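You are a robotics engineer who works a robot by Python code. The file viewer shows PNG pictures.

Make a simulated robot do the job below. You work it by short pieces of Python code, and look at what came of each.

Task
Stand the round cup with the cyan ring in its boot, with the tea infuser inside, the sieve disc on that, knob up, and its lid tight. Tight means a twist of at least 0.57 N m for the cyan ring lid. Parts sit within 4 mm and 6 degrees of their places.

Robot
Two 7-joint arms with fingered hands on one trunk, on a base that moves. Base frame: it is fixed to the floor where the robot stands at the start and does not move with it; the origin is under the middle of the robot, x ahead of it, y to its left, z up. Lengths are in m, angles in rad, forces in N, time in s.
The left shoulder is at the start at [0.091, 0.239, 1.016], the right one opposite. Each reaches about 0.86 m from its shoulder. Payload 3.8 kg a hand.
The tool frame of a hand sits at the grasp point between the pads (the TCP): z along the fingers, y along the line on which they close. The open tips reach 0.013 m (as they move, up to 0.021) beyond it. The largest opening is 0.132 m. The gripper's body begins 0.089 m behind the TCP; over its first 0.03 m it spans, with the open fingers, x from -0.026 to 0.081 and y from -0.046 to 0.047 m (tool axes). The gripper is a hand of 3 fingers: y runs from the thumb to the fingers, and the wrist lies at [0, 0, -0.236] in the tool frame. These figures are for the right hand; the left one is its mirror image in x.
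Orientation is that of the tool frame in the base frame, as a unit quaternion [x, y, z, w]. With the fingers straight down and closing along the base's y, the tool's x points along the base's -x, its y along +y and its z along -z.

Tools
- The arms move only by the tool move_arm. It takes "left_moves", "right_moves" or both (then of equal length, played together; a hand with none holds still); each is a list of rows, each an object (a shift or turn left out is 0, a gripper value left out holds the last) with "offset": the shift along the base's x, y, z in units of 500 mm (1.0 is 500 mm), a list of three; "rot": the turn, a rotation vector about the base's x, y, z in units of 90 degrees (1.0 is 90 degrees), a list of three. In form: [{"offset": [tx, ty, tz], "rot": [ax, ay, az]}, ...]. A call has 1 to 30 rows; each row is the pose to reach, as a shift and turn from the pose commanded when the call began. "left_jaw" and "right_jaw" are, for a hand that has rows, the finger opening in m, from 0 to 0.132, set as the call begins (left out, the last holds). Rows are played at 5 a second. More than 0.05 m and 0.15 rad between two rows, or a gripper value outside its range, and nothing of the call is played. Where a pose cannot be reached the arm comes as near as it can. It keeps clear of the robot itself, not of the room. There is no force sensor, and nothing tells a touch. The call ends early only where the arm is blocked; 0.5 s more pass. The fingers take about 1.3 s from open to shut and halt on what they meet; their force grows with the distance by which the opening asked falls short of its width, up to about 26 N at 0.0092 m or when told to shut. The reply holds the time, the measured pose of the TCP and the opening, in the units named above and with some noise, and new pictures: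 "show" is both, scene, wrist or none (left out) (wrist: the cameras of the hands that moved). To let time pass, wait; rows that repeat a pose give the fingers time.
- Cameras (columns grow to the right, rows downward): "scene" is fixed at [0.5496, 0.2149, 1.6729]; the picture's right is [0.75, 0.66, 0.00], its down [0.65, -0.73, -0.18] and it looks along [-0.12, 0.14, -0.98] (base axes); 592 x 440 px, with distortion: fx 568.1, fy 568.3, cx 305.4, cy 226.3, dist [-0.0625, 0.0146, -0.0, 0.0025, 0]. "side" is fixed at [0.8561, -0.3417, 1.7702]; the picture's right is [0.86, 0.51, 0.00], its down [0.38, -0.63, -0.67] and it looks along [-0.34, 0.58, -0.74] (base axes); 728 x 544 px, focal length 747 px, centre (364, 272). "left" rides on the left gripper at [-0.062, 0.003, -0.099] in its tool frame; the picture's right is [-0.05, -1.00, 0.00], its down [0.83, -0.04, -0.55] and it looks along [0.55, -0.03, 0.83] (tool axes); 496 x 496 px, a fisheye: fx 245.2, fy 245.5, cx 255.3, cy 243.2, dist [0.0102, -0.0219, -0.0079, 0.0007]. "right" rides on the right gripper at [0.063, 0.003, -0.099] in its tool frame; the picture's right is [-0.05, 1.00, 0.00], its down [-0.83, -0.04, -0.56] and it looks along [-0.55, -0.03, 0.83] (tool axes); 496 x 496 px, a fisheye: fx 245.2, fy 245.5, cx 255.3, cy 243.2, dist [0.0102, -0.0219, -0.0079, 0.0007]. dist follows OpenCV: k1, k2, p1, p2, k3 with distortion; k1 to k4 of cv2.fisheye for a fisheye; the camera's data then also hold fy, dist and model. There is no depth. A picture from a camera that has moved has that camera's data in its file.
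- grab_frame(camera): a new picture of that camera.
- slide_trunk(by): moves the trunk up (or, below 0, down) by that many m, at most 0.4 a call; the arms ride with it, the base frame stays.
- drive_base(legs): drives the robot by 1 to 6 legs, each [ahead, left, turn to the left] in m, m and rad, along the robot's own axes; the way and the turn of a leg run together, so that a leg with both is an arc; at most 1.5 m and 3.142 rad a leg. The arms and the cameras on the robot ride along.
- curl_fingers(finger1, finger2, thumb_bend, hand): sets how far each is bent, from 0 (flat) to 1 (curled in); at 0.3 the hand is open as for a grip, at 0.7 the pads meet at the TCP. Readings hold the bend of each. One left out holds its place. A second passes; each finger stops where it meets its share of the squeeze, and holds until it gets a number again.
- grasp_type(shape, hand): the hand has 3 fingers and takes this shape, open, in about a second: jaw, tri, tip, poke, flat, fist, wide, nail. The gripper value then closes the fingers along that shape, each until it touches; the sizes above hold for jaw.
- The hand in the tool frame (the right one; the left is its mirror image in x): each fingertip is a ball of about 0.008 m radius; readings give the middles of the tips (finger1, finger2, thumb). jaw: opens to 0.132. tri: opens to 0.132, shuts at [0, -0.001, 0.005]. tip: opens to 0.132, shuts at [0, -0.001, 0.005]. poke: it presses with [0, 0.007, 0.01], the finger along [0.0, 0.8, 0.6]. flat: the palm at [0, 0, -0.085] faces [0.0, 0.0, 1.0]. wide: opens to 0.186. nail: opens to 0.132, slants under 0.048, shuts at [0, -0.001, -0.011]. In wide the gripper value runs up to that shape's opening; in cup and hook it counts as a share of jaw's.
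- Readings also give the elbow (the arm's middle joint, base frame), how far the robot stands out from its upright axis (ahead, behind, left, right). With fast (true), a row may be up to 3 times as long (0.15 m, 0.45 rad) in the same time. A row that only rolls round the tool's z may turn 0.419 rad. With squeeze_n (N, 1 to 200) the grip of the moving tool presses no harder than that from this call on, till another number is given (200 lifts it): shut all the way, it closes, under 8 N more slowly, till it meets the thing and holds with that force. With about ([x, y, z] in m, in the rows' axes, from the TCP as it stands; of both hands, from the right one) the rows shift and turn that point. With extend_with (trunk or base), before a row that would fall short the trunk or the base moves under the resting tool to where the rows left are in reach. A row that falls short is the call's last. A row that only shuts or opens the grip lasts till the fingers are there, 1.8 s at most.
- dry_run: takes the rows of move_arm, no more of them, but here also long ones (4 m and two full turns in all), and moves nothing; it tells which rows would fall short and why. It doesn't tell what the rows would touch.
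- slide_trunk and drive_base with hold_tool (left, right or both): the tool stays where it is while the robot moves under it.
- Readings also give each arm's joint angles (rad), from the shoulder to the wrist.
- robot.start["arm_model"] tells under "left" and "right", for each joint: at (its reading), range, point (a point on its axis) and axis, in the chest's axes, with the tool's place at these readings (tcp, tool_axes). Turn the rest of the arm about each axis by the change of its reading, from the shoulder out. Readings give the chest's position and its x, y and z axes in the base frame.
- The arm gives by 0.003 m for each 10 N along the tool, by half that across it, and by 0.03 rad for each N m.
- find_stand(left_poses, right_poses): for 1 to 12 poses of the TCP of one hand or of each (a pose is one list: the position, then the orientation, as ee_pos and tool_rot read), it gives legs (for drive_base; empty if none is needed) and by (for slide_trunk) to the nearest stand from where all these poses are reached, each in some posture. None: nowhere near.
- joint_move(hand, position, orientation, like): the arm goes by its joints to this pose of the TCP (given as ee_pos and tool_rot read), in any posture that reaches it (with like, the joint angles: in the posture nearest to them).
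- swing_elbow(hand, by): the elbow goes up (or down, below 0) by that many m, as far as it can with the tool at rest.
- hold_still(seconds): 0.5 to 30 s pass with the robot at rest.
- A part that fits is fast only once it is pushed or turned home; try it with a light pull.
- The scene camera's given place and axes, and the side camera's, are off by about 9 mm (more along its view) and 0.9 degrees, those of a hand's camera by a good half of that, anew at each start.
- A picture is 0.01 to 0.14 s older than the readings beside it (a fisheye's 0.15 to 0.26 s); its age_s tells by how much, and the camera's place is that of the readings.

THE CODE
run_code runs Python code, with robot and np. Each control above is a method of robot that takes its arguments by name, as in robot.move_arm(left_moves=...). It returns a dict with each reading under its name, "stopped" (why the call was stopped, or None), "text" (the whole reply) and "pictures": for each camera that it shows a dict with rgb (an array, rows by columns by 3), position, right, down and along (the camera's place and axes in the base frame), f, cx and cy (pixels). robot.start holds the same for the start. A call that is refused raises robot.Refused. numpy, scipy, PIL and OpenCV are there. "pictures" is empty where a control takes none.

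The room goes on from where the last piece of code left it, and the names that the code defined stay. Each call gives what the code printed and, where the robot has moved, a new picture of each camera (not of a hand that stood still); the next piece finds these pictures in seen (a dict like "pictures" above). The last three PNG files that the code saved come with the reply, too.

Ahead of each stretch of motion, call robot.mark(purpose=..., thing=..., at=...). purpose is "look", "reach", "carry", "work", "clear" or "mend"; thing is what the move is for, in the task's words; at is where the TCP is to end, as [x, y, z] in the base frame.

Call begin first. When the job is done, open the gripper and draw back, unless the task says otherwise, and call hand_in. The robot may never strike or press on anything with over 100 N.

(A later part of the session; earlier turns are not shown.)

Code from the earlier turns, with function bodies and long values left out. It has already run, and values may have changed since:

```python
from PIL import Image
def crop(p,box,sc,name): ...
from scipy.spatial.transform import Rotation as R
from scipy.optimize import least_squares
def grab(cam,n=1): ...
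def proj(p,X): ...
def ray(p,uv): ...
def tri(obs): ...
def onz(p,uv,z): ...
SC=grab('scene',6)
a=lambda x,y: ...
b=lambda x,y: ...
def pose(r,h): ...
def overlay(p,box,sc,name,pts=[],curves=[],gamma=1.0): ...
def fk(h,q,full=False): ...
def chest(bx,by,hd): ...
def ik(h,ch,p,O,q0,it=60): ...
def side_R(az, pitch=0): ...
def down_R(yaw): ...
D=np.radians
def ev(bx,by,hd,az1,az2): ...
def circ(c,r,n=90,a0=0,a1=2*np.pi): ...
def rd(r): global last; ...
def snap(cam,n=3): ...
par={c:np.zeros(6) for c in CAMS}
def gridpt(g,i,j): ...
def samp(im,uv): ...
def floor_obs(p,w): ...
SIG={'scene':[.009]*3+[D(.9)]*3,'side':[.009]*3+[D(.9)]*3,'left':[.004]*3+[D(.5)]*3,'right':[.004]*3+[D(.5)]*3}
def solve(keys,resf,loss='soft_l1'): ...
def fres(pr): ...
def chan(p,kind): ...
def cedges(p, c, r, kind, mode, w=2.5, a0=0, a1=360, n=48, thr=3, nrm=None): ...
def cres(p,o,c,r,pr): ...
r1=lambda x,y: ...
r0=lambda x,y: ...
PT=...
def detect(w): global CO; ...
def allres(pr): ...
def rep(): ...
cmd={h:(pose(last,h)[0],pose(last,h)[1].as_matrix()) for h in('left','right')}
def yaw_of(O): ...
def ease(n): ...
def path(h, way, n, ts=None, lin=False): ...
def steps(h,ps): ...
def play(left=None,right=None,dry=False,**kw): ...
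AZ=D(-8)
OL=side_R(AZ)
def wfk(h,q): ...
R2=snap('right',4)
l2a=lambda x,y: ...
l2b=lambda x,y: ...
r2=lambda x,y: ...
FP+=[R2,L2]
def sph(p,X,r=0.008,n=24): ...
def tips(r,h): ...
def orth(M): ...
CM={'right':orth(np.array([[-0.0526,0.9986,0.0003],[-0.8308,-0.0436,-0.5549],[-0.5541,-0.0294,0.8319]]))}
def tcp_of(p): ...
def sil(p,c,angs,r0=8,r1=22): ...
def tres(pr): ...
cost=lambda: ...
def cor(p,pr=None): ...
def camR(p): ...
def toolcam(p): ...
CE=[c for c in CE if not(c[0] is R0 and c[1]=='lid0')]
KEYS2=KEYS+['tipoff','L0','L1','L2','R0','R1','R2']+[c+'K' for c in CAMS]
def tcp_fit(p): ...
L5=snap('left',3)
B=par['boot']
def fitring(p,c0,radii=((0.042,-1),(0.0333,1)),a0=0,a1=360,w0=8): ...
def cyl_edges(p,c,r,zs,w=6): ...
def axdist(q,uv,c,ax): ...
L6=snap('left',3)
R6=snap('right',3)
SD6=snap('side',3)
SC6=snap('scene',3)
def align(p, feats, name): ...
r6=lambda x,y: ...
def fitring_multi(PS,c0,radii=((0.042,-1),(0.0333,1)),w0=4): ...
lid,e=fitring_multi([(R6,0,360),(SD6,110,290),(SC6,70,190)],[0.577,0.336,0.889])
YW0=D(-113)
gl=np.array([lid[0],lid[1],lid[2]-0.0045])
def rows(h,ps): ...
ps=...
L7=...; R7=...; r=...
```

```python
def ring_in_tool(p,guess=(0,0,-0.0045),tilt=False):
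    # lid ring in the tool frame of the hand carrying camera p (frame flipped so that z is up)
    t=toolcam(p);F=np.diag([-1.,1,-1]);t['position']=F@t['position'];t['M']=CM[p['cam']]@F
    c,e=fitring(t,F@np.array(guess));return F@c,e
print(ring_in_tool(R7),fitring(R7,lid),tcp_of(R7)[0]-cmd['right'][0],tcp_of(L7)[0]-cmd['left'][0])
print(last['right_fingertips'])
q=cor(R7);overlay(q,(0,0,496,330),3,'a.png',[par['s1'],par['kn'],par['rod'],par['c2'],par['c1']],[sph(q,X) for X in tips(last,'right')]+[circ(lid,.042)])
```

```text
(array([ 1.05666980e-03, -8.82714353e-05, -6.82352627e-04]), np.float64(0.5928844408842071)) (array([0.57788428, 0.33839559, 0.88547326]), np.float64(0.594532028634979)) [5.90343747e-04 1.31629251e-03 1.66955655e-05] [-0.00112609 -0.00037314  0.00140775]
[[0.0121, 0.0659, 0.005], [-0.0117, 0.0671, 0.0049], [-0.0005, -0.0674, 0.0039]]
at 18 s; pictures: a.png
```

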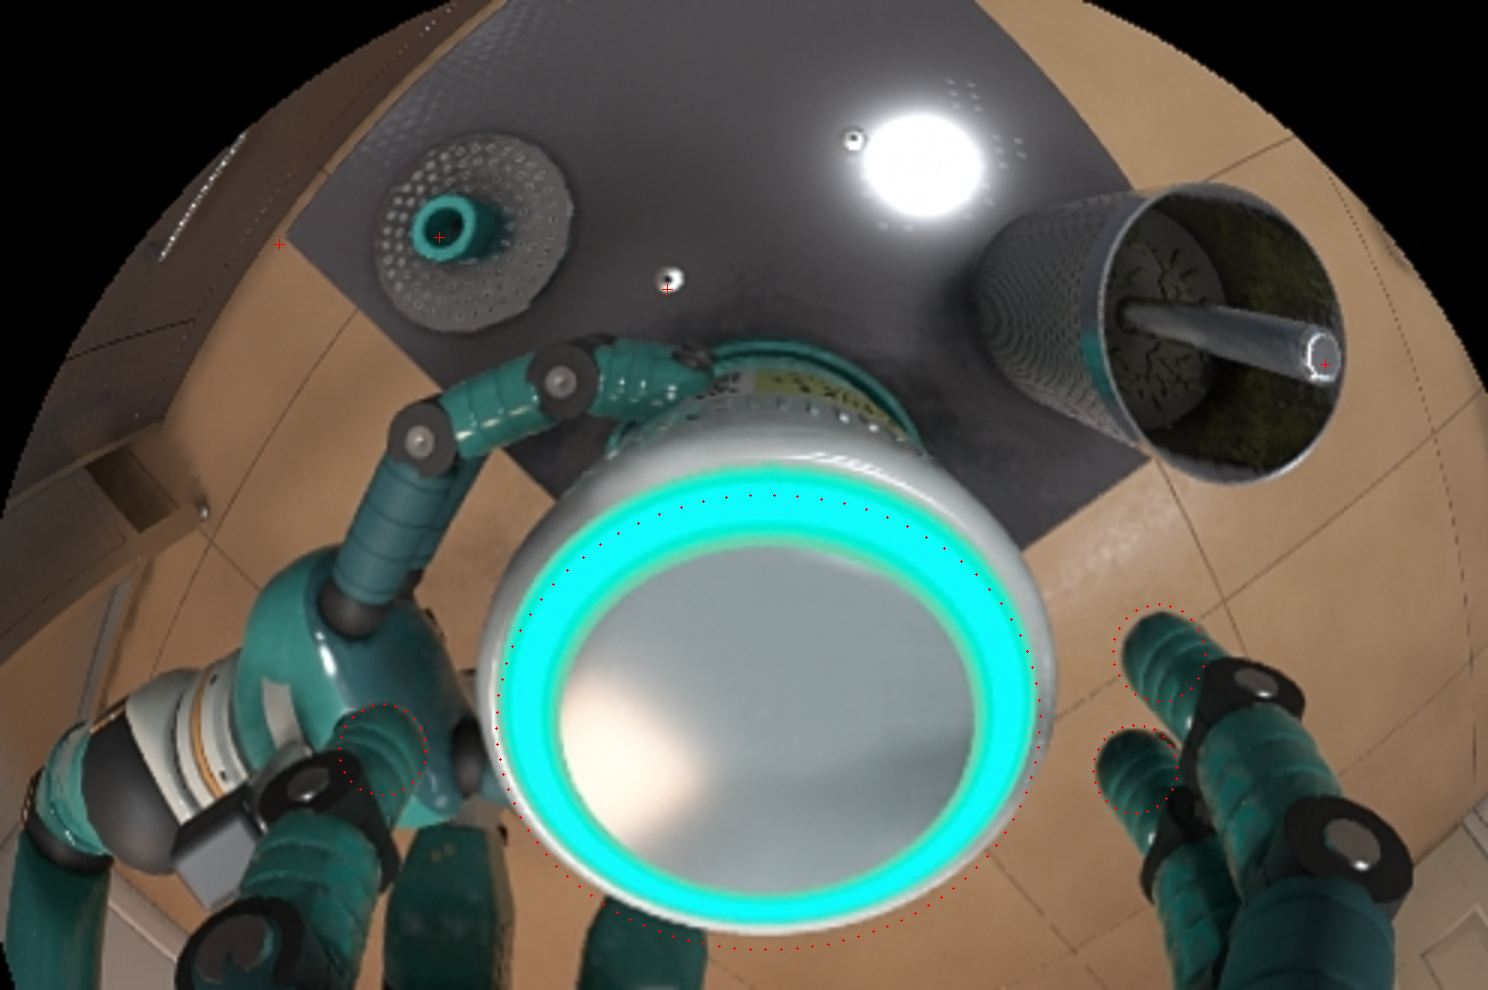

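```python
r7=lambda x,y:np.array((x/3-.5,y/3-.5))
for n,p in dict(R6=R6,R7=R7,L5=L5,L6=L6).items():
    p['id']=n;par[n]=np.zeros(6)
for n in 'L0 L1 L2 R0 R1 R2 R6 R7 L5 L6'.split(): SIG[n]=[.001]*3+[.002]*3
PT['s1']+=[(R7,r7(670,280)),(L5,r7(444,1066)),(L6,r7(408,977))]
PT['kn']+=[(R7,r7(444,228)),(R6,r6(476,50))]
PT['rod']+=[(R7,r7(1322,355)),(R6,r6(831,615))]
PT['c1']+=[(R7,r7(288,234))];PT['c2']+=[(R6,r6(938,160))]
PT['s2']=[(R7,r7(853,140)),(R6,r6(700,311)),(R2,r2(701,393)),(SC,a(685,585)),(L5,r7(421,877))]
par['s2']=tri([(cor(p),u) for p,u in PT['s2']])[0]
FP+=[R6,R7];FO=[(p,floor_obs(p,4)) for p in FP]
KEYS2+=['R6','R7','L5','L6','s2']
sd=solve(KEYS2,lambda pr:allres(pr)+tres(pr))
FO=[(p,floor_obs(p,2)) for p in FP]
par['lid1']=np.r_[lid,0.042,0.0333,0.042,0.0333];KEYS2+=['lid1']
o7=[(R7,'lid1',5,cedges(R7,fitring(R7,lid)[0],.042,'cyan',-1,4)),(R7,'lid1',6,cedges(R7,fitring(R7,lid)[0],.0333,'cyan',1,4))]
for p,a0,a1 in[(R6,0,360),(SD6,110,290),(SC6,70,190)]:
    o7+=[(p,'lid1',3,cedges(p,lid,.042,'cyan',-1,3,a0,a1,24,15)),(p,'lid1',4,cedges(p,lid,.0333,'cyan',1,3,a0,a1,24,15))]
CE+=[(L5,'boot',3,'green',2,100,245)]
detect(1.5);CO+=o7
def tie(pr):
    m=(pr['lid0'][3]+pr['lid0'][4])/2;l=pr['lid1'];return [np.array([(l[3]+l[4])/2-m,(l[5]+l[6])/2-m])/.00005]
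sd=solve(KEYS2,lambda pr:allres(pr)+tres(pr)+tie(pr))
for k in KEYS2: print(k,par[k].round(4),sd[k].round(4))
print([(p['cam'],k,len(o),round(float(np.median(np.abs(cres(p,o,par[k][:3],par[k][ri],par)))),2)) for p,k,ri,o in o7])
t,O=tcp_fit(R7);print('tcp',t.round(4),cmd['right'][0].round(4),'lid in tool',(O.T@(par['lid1'][:3]-t)).round(4),R.from_matrix(O@cmd['right'][1].T).as_rotvec().round(4))
```

```text
scene [ 0.007  -0.0019  0.0026  0.0217  0.0005  0.0085] [0.0008 0.0008 0.0024 0.0017 0.0014 0.0015]
side [-0.0028 -0.0035 -0.0164  0.0055  0.0038 -0.0059] [0.0014 0.0013 0.0032 0.0016 0.0016 0.0012]
left [ 0.006  -0.0002  0.0063 -0.006   0.002   0.0094] [0.0003 0.0005 0.0007 0.0023 0.0026 0.0012]
right [-0.0015 -0.0054  0.0037  0.0005  0.0126 -0.0069] [0.0002 0.0005 0.0007 0.0017 0.0019 0.0013]
grid [0.4089 0.0221 0.2705 0.6001] [0.0008 0.0011 0.0014 0.0006]
lid0 [0.6378 0.4783 0.8844 0.0421 0.0333] [0.0006 0.0006 0.0007 0.0001 0.0001]
boot [0.5769 0.3364 0.7624 0.0507] [0.0005 0.0005 0.0007 0.0001]
knob [0.5308 0.465  0.7574 0.0083] [0.0006 0.0006 0.0007 0.0001]
c1 [0.4691 0.5145 0.7325] [0.0009 0.0011 0.0019]
c4 [0.5429 0.2471 0.7342] [0.0007 0.0007 0.001 ]
c2 [0.6895 0.5751 0.7338] [0.001  0.0018 0.0027]
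c3 [0.7637 0.3089 0.733 ] [0.0009 0.001  0.0016]
s1 [0.5801 0.4141 0.7334] [0.0006 0.0006 0.0009]
rod [0.6991 0.357  0.8646] [0.0007 0.0006 0.0009]
kn [0.5308 0.4648 0.7566] [0.0006 0.0006 0.0009]
tipoff [-0.     -0.0004  0.0074] [0.0006 0.0009 0.0003]
L0 [-0.0006  0.0005  0.0007  0.0014  0.0014 -0.002 ] [0.0006 0.0009 0.0008 0.0015 0.0018 0.0016]
L1 [ 0.0004 -0.     -0.0008  0.0002  0.0022 -0.004 ] [0.001  0.0009 0.001  0.0014 0.0019 0.0016]
L2 [ 0.0009  0.0003  0.0003 -0.0011 -0.0008 -0.0014] [0.0006 0.0007 0.0006 0.0016 0.0017 0.0014]
R0 [ 0.0002  0.001   0.0009 -0.0009  0.0002  0.0052] [0.0008 0.0009 0.0008 0.0014 0.0012 0.0017]
R1 [0.0012 0.0018 0.0005 0.0011 0.0008 0.0059] [0.0006 0.0008 0.0006 0.0015 0.0012 0.0017]
R2 [-0.0006  0.0003  0.0003  0.0025 -0.0012  0.0038] [0.0006 0.0007 0.0005 0.0015 0.0012 0.0017]
sceneK [ 2.823e-01 -2.370e-02  1.927e-01  1.000e-04] [0.7529 0.836  0.9304 0.0028]
sideK [ 0.3993  0.0335 -0.2118  0.    ] [1.0283 0.9417 0.9999 0.003 ]
leftK [ 0.3193  0.7066 -0.1166 -0.0008] [0.2447 0.5512 0.4419 0.001 ]
rightK [-0.1503  0.1936  0.3697  0.    ] [0.184  0.3167 0.2674 0.0006]
R6 [-0.0005 -0.0015  0.0015 -0.0022 -0.0015  0.0042] [0.0006 0.0008 0.0007 0.0015 0.0012 0.0017]
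R7 [-0.0003  0.0025 -0.0008 -0.0032  0.0024 -0.0026] [0.0005 0.0007 0.0006 0.0016 0.0013 0.0017]
L5 [ 0.0005 -0.0001 -0.0003 -0.0002  0.0001  0.0001] [0.0006 0.0007 0.0006 0.002  0.0019 0.0019]
L6 [-0.0001 -0.0014  0.0002  0.0006 -0.      0.0003] [0.0008 0.001  0.001  0.0021 0.0019 0.002 ]
s2 [0.6527 0.4339 0.735 ] [0.0008 0.0008 0.0015]
lid1 [0.5772 0.3368 0.8874 0.0421 0.0337 0.0418 0.0336] [0.0005 0.0005 0.0007 0.0001 0.0001 0.0001 0.0001]
[('right', 'lid1', 48, 0.47), ('right', 'lid1', 48, 0.46), ('right', 'lid1', 24, 0.1), ('right', 'lid1', 24, 0.08), ('side', 'lid1', 24, 0.21), ('side', 'lid1', 24, 0.2), ('scene', 'lid1', 17, 0.06), ('scene', 'lid1', 16, 0.08)]
tcp [0.5767 0.3357 0.8871] [0.577  0.3361 0.8848] lid in tool [ 0.0012  0.     -0.0004] [-0.0007 -0.0016  0.0065]
at 18 s; pictures: none, as the robot has not moved
```

```python
FL=np.diag([-1.,1,-1])
def tcam(p):
    t=toolcam(p);t['position']=FL@t['position'];t['M']=CM[p['cam']]@FL;return t
def ring5(p,guess=(0,0,-0.003),a0=0,a1=360):
    t=tcam(p);c,e=fitring(t,FL@np.array(guess),((0.0418,-1),(0.0336,1)),a0,a1)
    E=[cedges(t,c,r_,'cyan',m,2.5,a0,a1,thr=15) for r_,m in((0.0418,-1),(0.0336,1))];q=cor(t)
    def f(x):
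        Rm=R.from_rotvec([x[3],x[4],0]);n=Rm.apply([0,0,1]);out=[]
        for o,r_ in zip(E,(0.0377+x[5],0.0377-x[5])):
            d=ray(q,o[:,1:3]);X=q['position']+d*(((x[:3]-q['position'])@n)/(d@n))[:,None];out.append((np.linalg.norm(X-x[:3],axis=1)-r_)*2000)
        return np.concatenate(out)
    s=least_squares(f,np.r_[c,0,0,.004],loss='soft_l1',f_scale=.3,x_scale=.001)
    return (FL@s.x[:3]).round(4),(FL@np.r_[s.x[3:5],0]).round(4),s.x[5].round(4),np.median(np.abs(s.fun)).round(2)
print(ring5(R7))
gl2=cmd['right'][0]+cmd['right'][1]@np.array([0.001,0,0.0035])
robot.mark(purpose='reach',thing='cyan ring lid',at=gl2.tolist())
r=play(right=[(gl2,cmd['right'][1])])
r=play(right=[cmd['right']],right_jaw=0.0);print(r['right_fingertips'],r['right_bend'])
L8=snap('left',2);R8=snap('right',2);print(ring5(R8))
q=cor(L8);overlay(q,(0,0,496,260),3,'a.png',[],[])
```

```text
(array([ 0.0011,  0.    , -0.0005]), array([0.0013, 0.0125, 0.    ]), np.float64(0.004), np.float64(0.34))
t 18.9 stopped None
  left [0.5672 0.3395 0.8098] [ 0.048  0.705 -0.049  0.706] gap 0.0796 q [ 0.75  0.48 -0.65  2.12 -2.51  0.38 -1.7 ]
  right [0.5785 0.3368 0.881 ] [ 0.833  0.553  0.002 -0.001] gap 0.1158 q [ 2.39  1.16 -1.59  2.02  1.9  -1.42  2.67]
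   err left [-0.3 -0.  -0.2] [-0.0015 -0.0013  0.0024]
   err right [ 1.1 -0.2 -0.3] [ 0.0039 -0.0022  0.0028]
t 20.8 stopped None
  left [0.567  0.3396 0.8099] [ 0.049  0.705 -0.051  0.706] gap 0.0796 q [ 0.75  0.48 -0.65  2.12 -2.51  0.38 -1.7 ]
  right [0.5785 0.3368 0.881 ] [ 0.833  0.553  0.002 -0.001] gap 0.0828 q [ 2.39  1.16 -1.59  2.02  1.9  -1.42  2.67]
   err left [-0.5  0.1 -0.1] [-0.0029 -0.0012 -0.0019]
   err right [ 1.1 -0.2 -0.3] [ 0.0039 -0.0022  0.0028]
[[0.0125, 0.0494, 0.0051], [-0.0124, 0.0489, 0.0054], [-0.0007, -0.054, 0.005]] [0.45, 0.45, 0.44]
(array([ 0.0012, -0.0015, -0.0067]), array([-0.0031,  0.0118,  0.    ]), np.float64(0.004), np.float64(0.41))
at 21 s; pictures: scene, right, left, side, a.png
```

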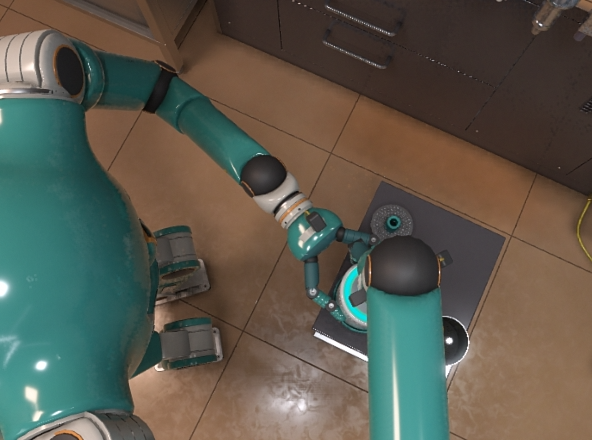

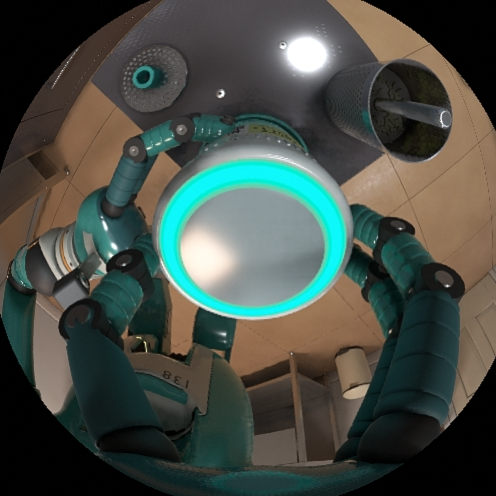

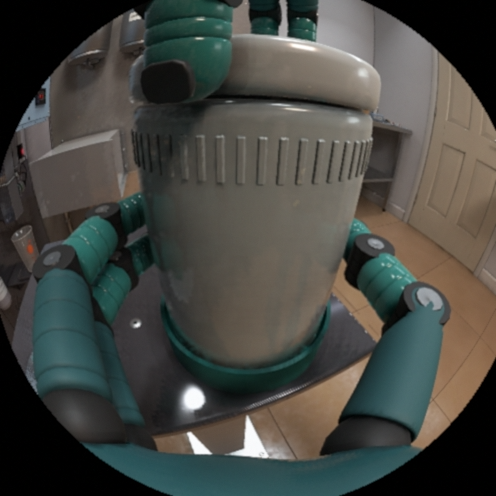

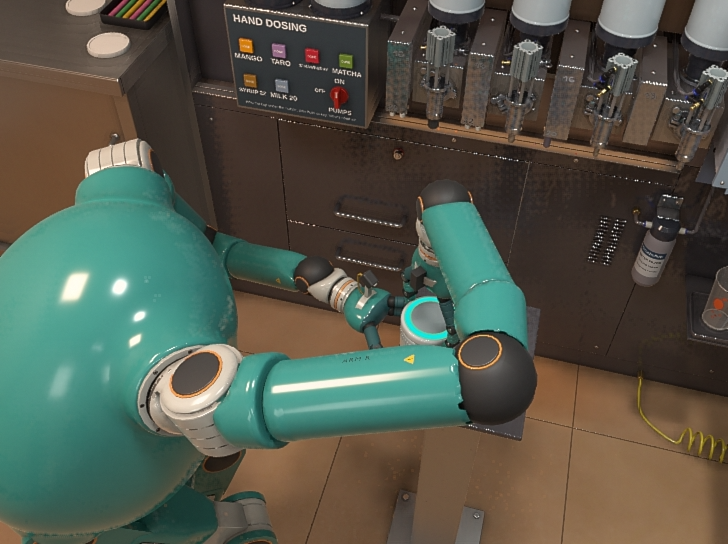

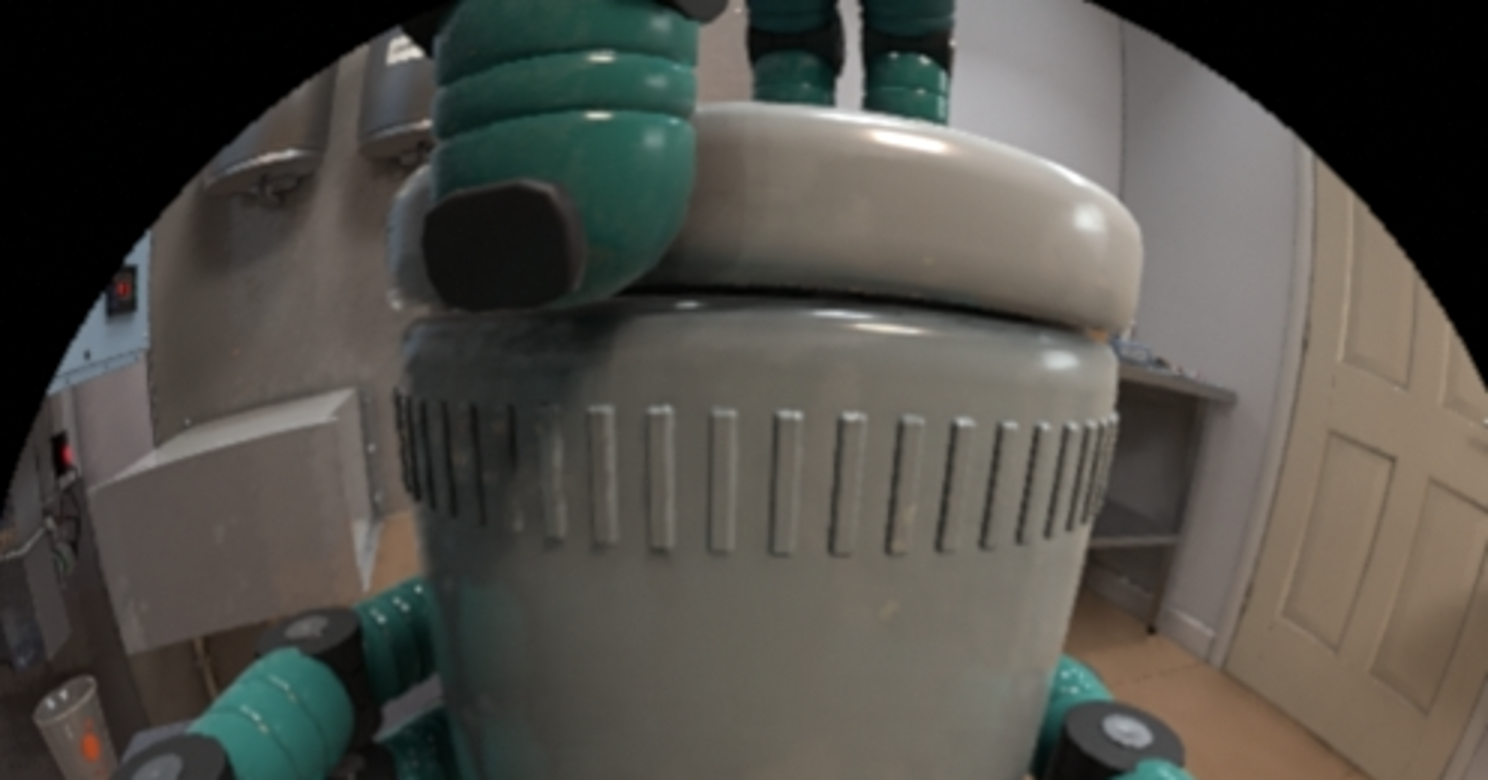

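```python
LIN=np.array([0.0008,-0.0016,0.])
AX=cmd['right'][0]+cmd['right'][1]@LIN   # lid axis point at TCP height, in commanded coordinates
def lp(yaw,dz,ax=None):
    O=down_R(yaw);return ((AX if ax is None else ax)+[0,0,dz]-O@LIN,O)
robot.mark(purpose='work',thing='cyan ring lid',at=(AX+[0,0,.004]).tolist())
ps=[lp(YW0+D(a_),z) for a_,z in((4,.0003),(12,.001),(20,.002),(28,.003),(35,.004))]
r=play(right=ps);print(r['right_fingertips'])
L9=snap('left',2);R9=snap('right',2);print(ring5(R9),L9['age_s'],R9['age_s'])
Image.fromarray(np.vstack([L8['rgb'][:200,100:420],L9['rgb'][:200,100:420]])).resize((320*4,400*4),Image.BICUBIC).save('a.png')
```

```text
t 22.2 stopped None
  left [0.5629 0.3428 0.8105] [ 0.039  0.704 -0.044  0.707] gap 0.0716 q [ 0.72  0.46 -0.63  2.13 -2.54  0.39 -1.69]
  right [0.5851 0.3367 0.8833] [0.641 0.768 0.01  0.011] gap 0.0829 q [ 2.35  1.15 -1.54  2.01  1.87 -1.47  2.1 ]
   err left [-4.6  3.3  0.5] [-0.0074 -0.0037  0.0221]
   err right [ 7.2 -1.2 -2. ] [ 0.0017 -0.0297 -0.0297]
[[0.0123, 0.0519, 0.0054], [-0.0111, 0.0523, 0.0044], [0.0003, -0.0493, 0.0048]]
(array([ 0.0018,  0.0017, -0.0065]), array([-0.0298, -0.0133,  0.    ]), np.float64(0.004), np.float64(0.38)) 0.211 0.232
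at 22 s; pictures: scene, right, left, side, a.png
```

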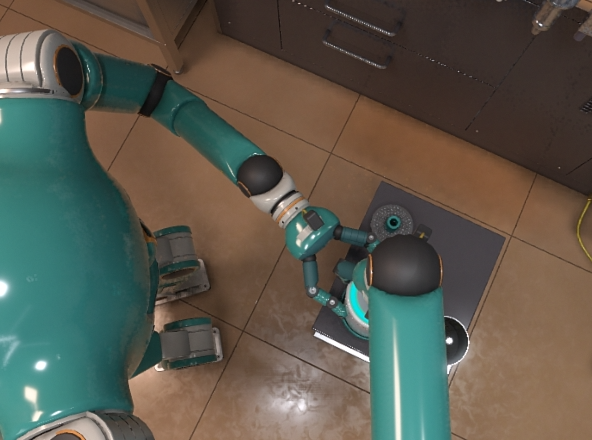

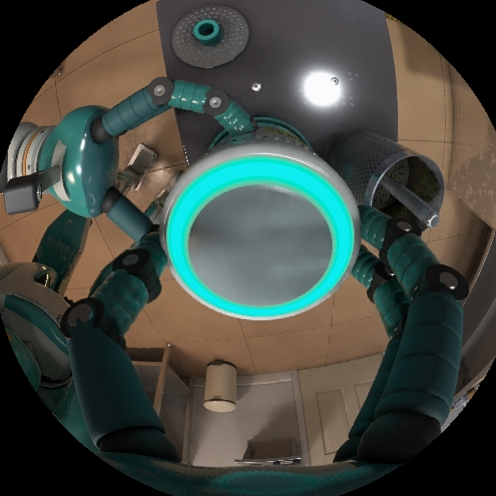

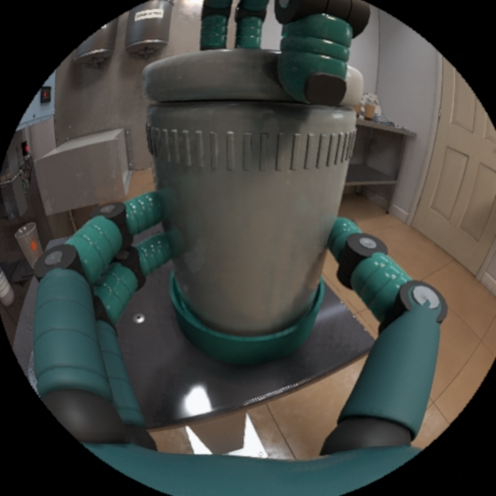

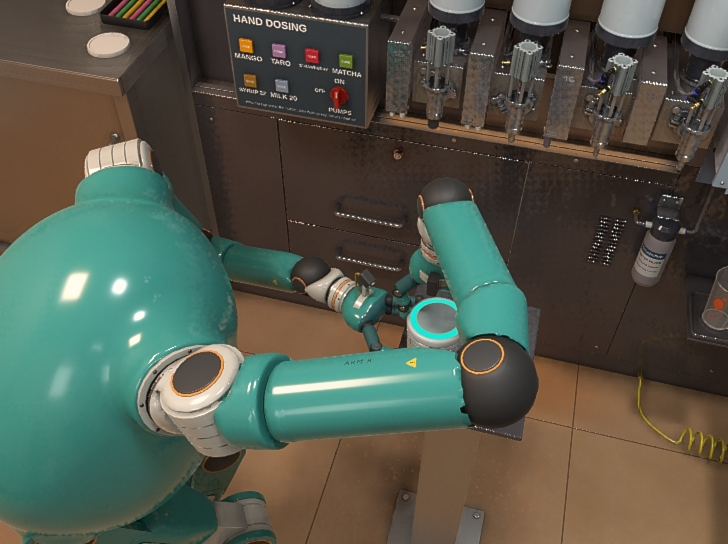

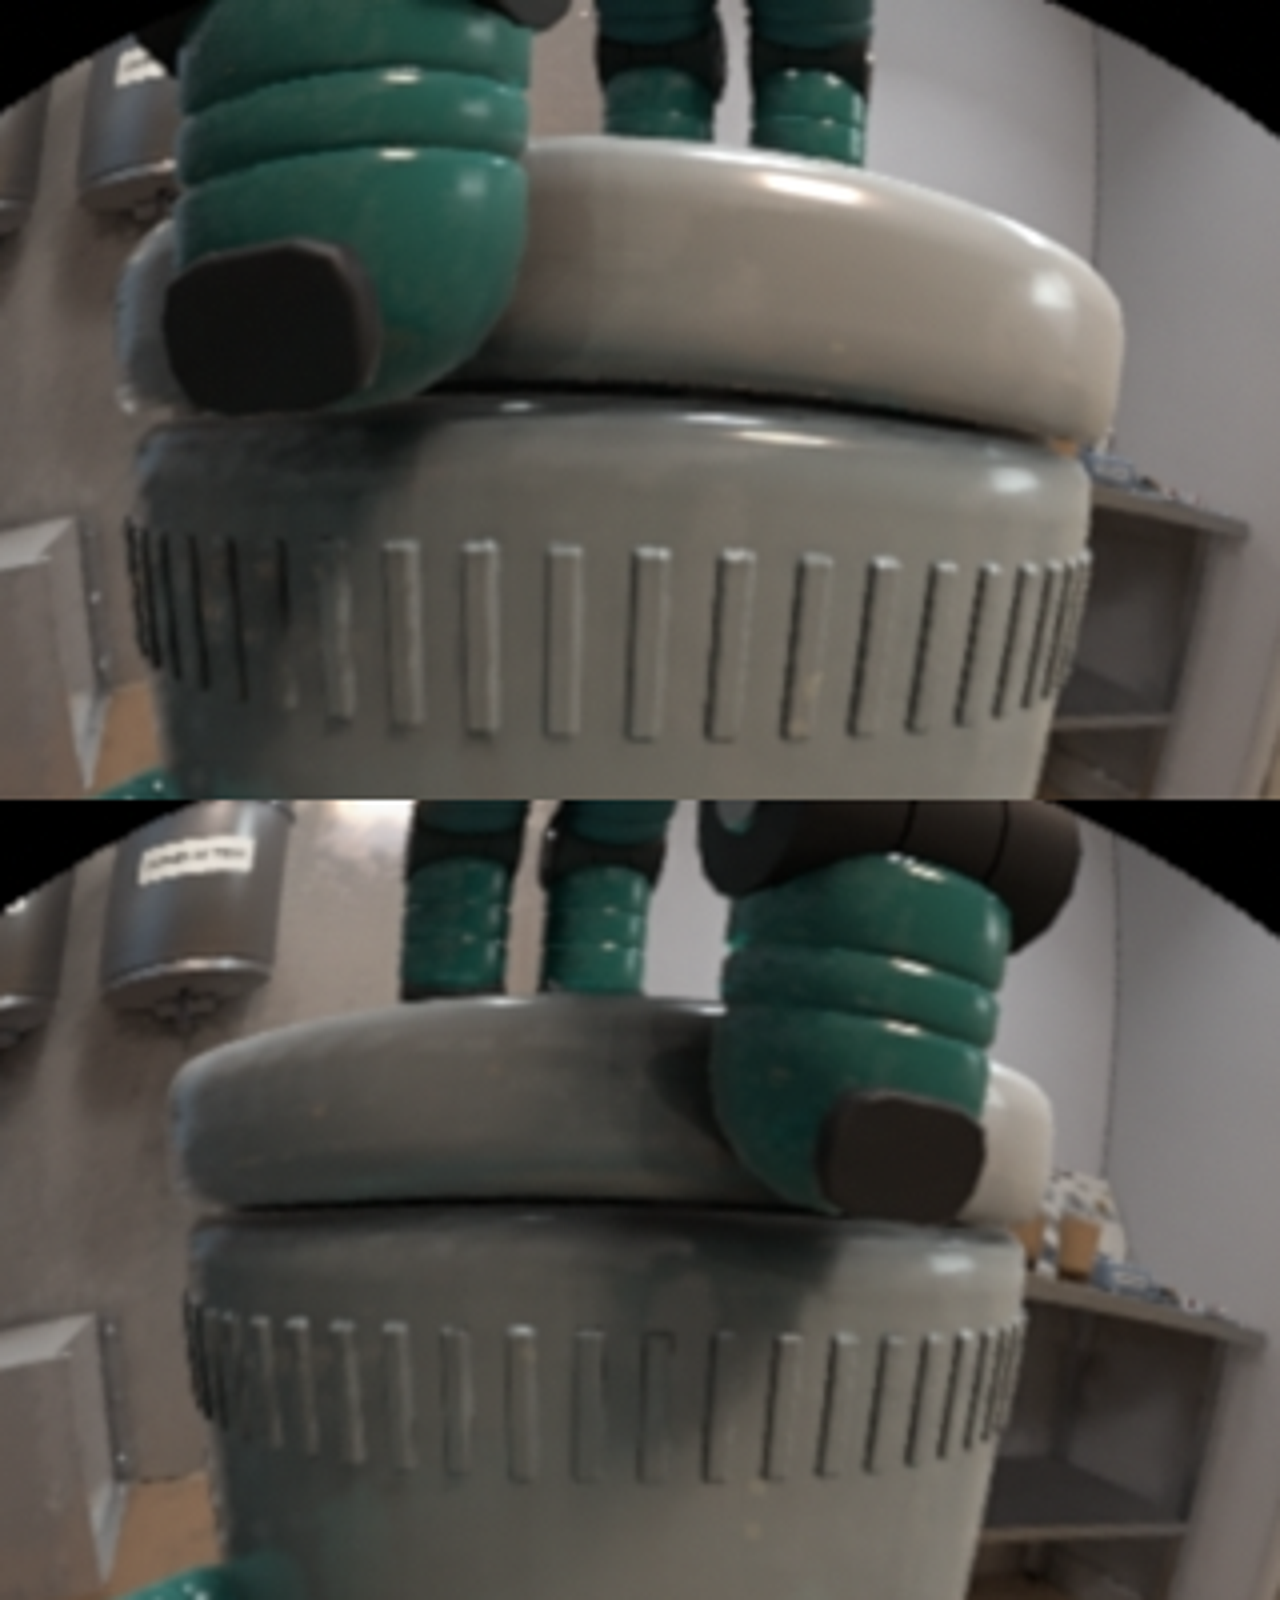

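```python
print(last['left_fingertips'],last['left_bend'],last['right_bend'])
im=np.vstack([R8['rgb'][60:200,100:360],R9['rgb'][60:200,100:360]]);Image.fromarray(im).resize((260*5,280*5),Image.BICUBIC).save('a.png')
for p in(L9,R9):
    h=p['cam'];t,O=tcp_of(p);print(h,(t-cmd[h][0]).round(4),R.from_matrix(O@cmd[h][1].T).as_rotvec().round(4))
print('lid now',fitring(R9,[0.585,0.337,0.889]))
OL2=side_R(AZ,D(-9));C0=np.array([0.5772,0.3368,0.806])
gL=C0-OL2@np.array([0,-0.0015,-0.023]);print(gL)
play(path('left',[(gL,OL2)],7),dry=True)
```

```text
[[-0.0118, 0.0432, 0.0041], [0.0124, 0.0418, 0.0053], [0.0006, -0.0471, 0.0041]] [0.49, 0.49, 0.47] [0.43, 0.43, 0.46]
left [-0.0037  0.0011  0.002 ] [-0.0066 -0.003   0.0221]
right [ 0.0078 -0.     -0.0011] [ 0.0026 -0.0297 -0.0305]
lid now (array([0.58732069, 0.34053767, 0.89168027]), np.float64(0.6599405639725382))
[0.59990451 0.33512383 0.80959799]
every row is in reach
left fingertips at the last pose, as now bent (base frame): [[0.607, 0.377, 0.822], [0.612, 0.376, 0.799], [0.597, 0.288, 0.81]]
at 22 s; pictures: scene, side, a.png
```

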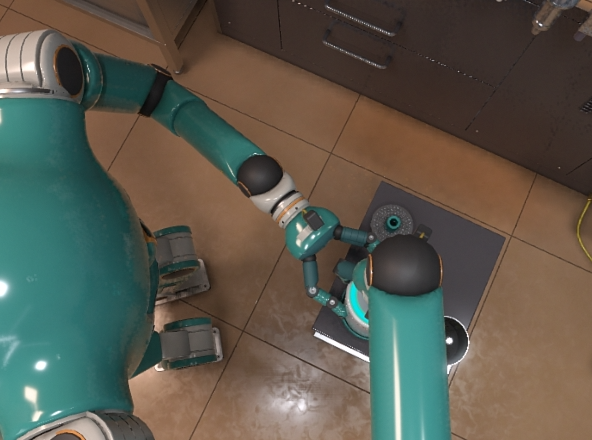

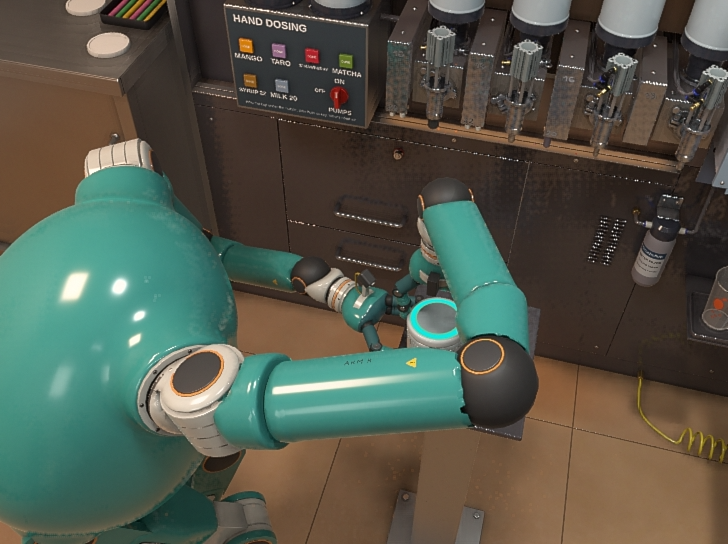

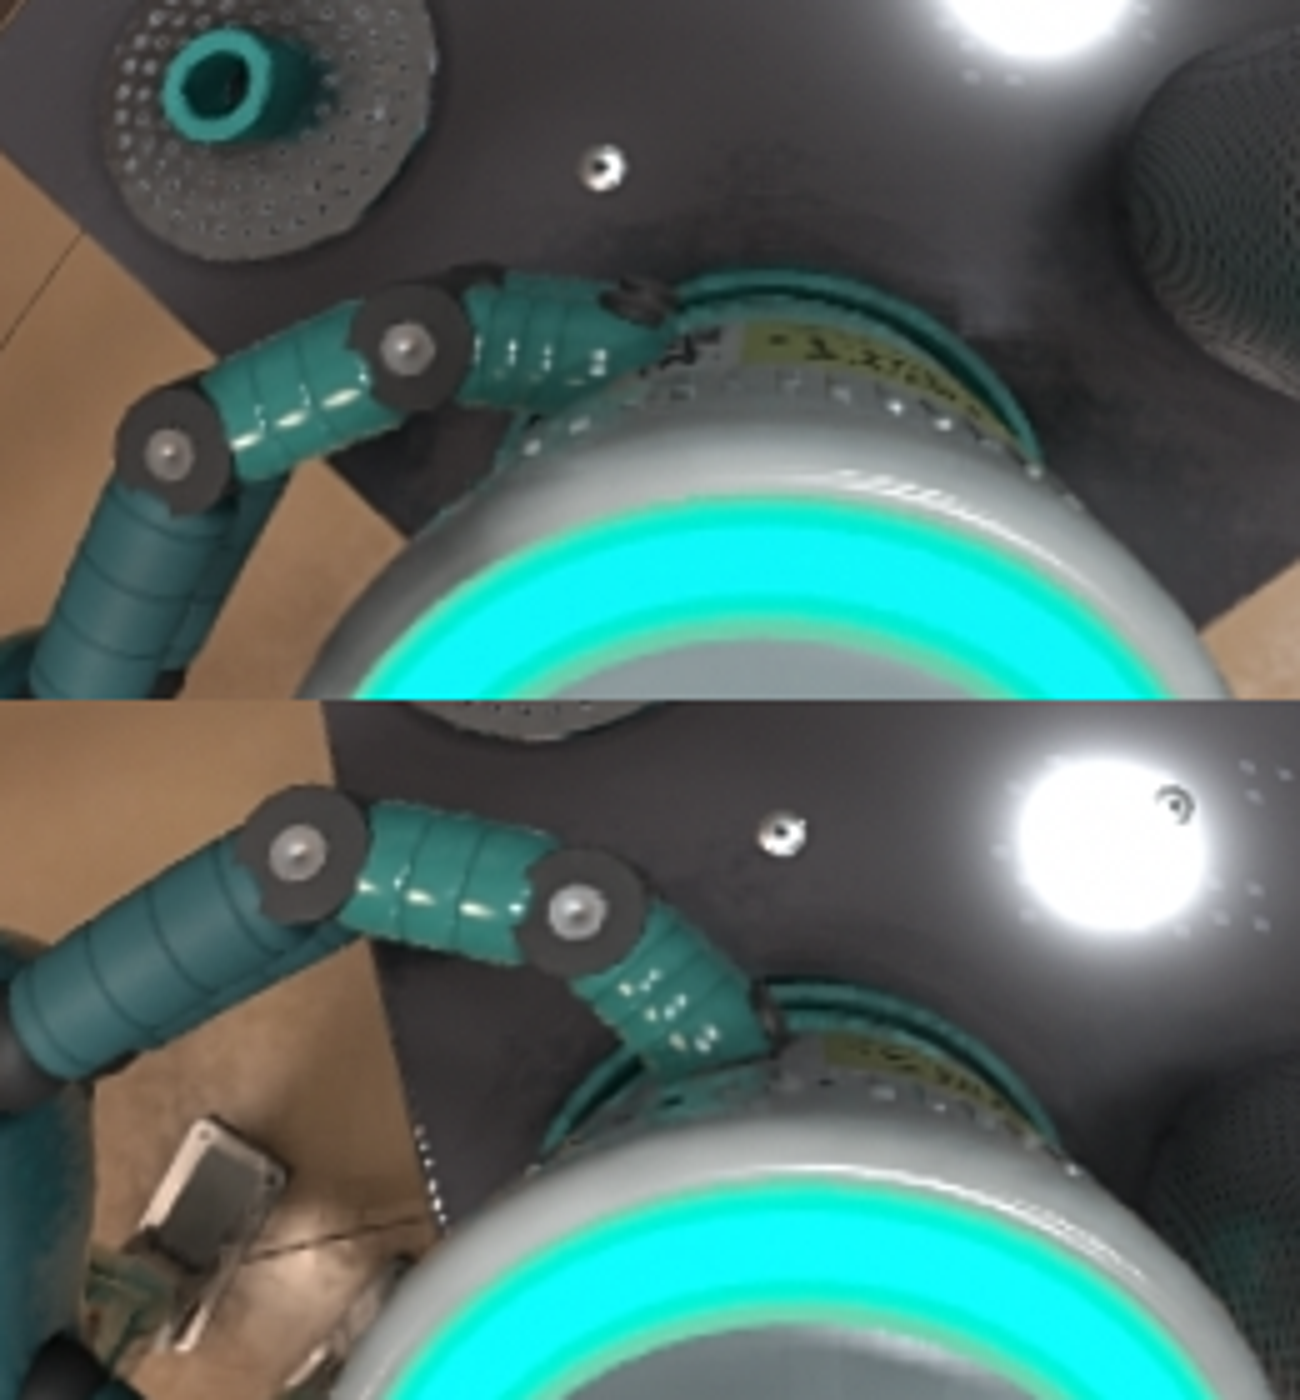

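```python
robot.mark(purpose='mend',thing='round cup with the cyan ring',at=gL.tolist())
pl=[cmd['left']]*2+path('left',[(gL,OL2)],6)
pr_=[lp(YW0+D(a_),z) for a_,z in((32,.003),(27,.002),(21,.0015),(15,.001),(9,.001),(4,.0005),(1,0),(0,-.0005))]
r=play(pl,pr_,left_jaw=0.118)
L10=snap('left',2);R10=snap('right',2);print(ring5(R10))
crop(R10,(0,0,496,400),3,'a.png')
```

```text
t 24.3 stopped None
  left [0.5987 0.3347 0.8094] [ 0.046  0.649 -0.051  0.757] gap 0.1177 q [ 0.82  0.44 -0.74  1.95 -2.48  0.11 -1.75]
  right [0.579  0.3362 0.8814] [ 0.833  0.554 -0.002 -0.002] gap 0.0802 q [ 2.4   1.16 -1.6   2.01  1.92 -1.42  2.66]
   err left [-1.2 -0.4 -0.2] [0.004  0.0035 0.0021]
   err right [ 1.6 -0.8  0.6] [0.0011 0.0055 0.0044]
(array([ 0.0014, -0.002 , -0.007 ]), array([0.0034, 0.0071, 0.    ]), np.float64(0.004), np.float64(0.34))
at 24 s; pictures: scene, right, left, side, a.png
```

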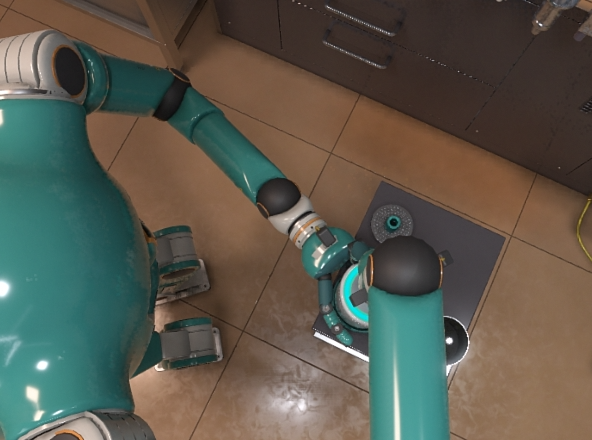

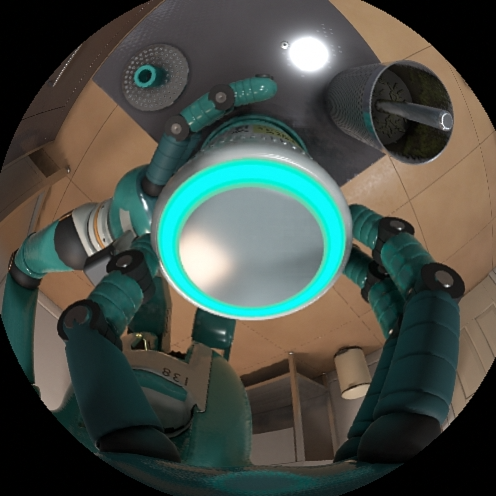

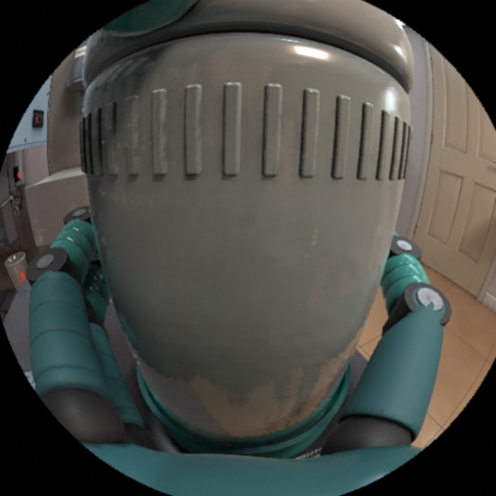

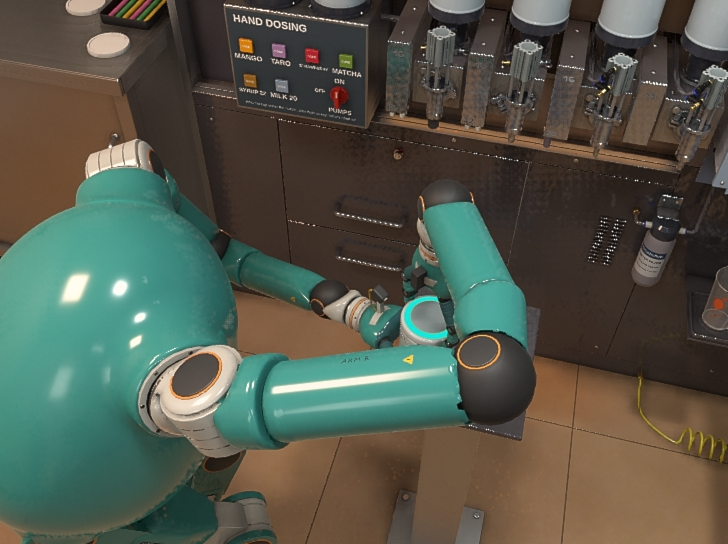

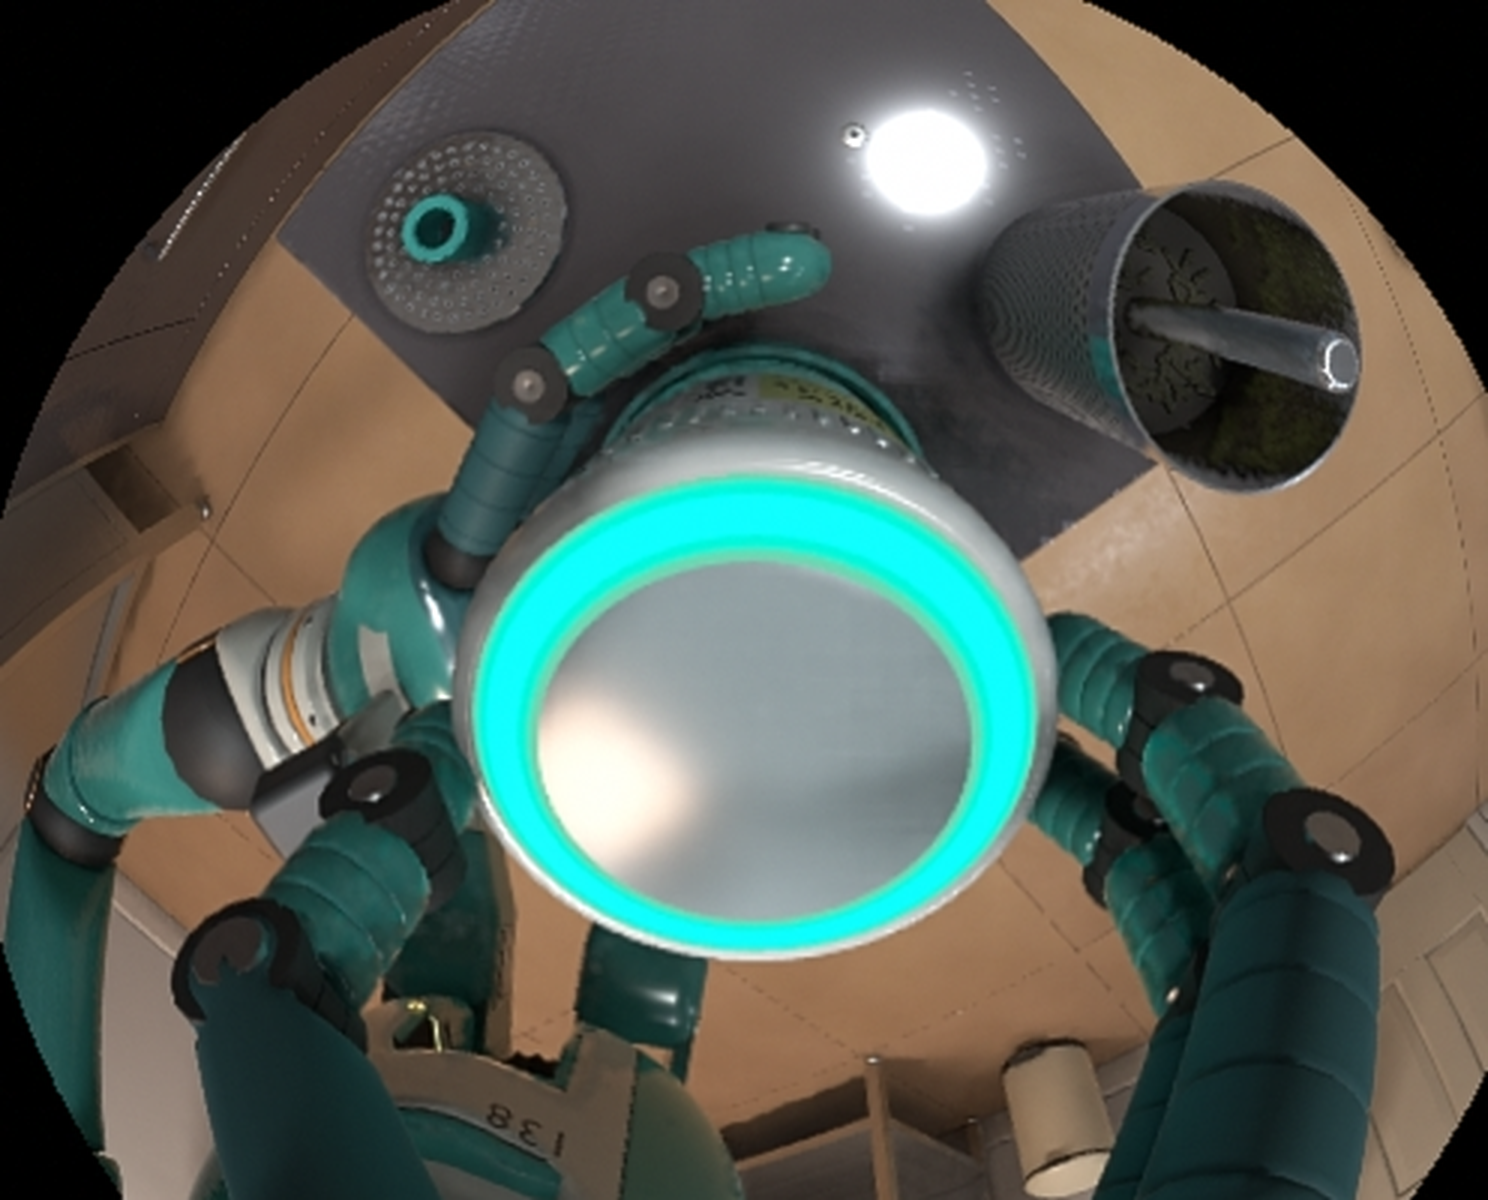

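```python
def cup_in_left(p,c0):
    E=cyl_edges(p,c0,.0462,np.arange(.79,.862,.003),8);q=cor(p)
    s=least_squares(lambda x:(axdist(q,E[:,1:],np.array([x[0],x[1],0]),np.array([0,0,1.]))-.0462)*2000,c0[:2],loss='cauchy',x_scale=.001)
    t,O=tcp_fit(p);return s.x.round(4),(O.T@(np.r_[s.x,0.806]-t)).round(4),np.median(np.abs(s.fun)).round(2)
print(cup_in_left(L10,C0))
r=play([cmd['left']],left_jaw=0.0);print(r['left_fingertips'],r['left_bend'],r['right_fingertips'])
L11=snap('left',2);R11=snap('right',2);print(cup_in_left(L11,C0),ring5(R11))
crop(R11,(0,0,496,400),3,'a.png')
```

```text
(array([0.5742, 0.337 ]), array([ 0.0011, -0.0004, -0.0251]), np.float64(0.57))
t 26.4 stopped None
  left [0.5991 0.3342 0.8093] [ 0.046  0.65  -0.052  0.757] gap 0.0728 q [ 0.82  0.43 -0.74  1.95 -2.48  0.12 -1.75]
  right [0.5791 0.3363 0.8813] [ 0.833  0.553 -0.003 -0.001] gap 0.0801 q [ 2.4   1.16 -1.6   2.01  1.91 -1.42  2.66]
   err left [-0.8 -0.9 -0.3] [0.0028 0.0051 0.0007]
   err right [ 1.7 -0.7  0.5] [-0.0016  0.0061  0.0028]
[[-0.0116, 0.0433, 0.0046], [0.0118, 0.0414, 0.0053], [0.0, -0.047, 0.0041]] [0.49, 0.5, 0.46] [[0.0121, 0.0478, 0.005], [-0.0118, 0.0476, 0.0054], [0.0, -0.0544, 0.0037]]
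(array([0.5758, 0.3378]), array([ 0.0007,  0.0012, -0.0227]), np.float64(0.52)) (array([ 0.0013, -0.002 , -0.007 ]), array([0.0024, 0.0125, 0.    ]), np.float64(0.004), np.float64(0.36))
at 26 s; pictures: scene, left, side, a.png
```

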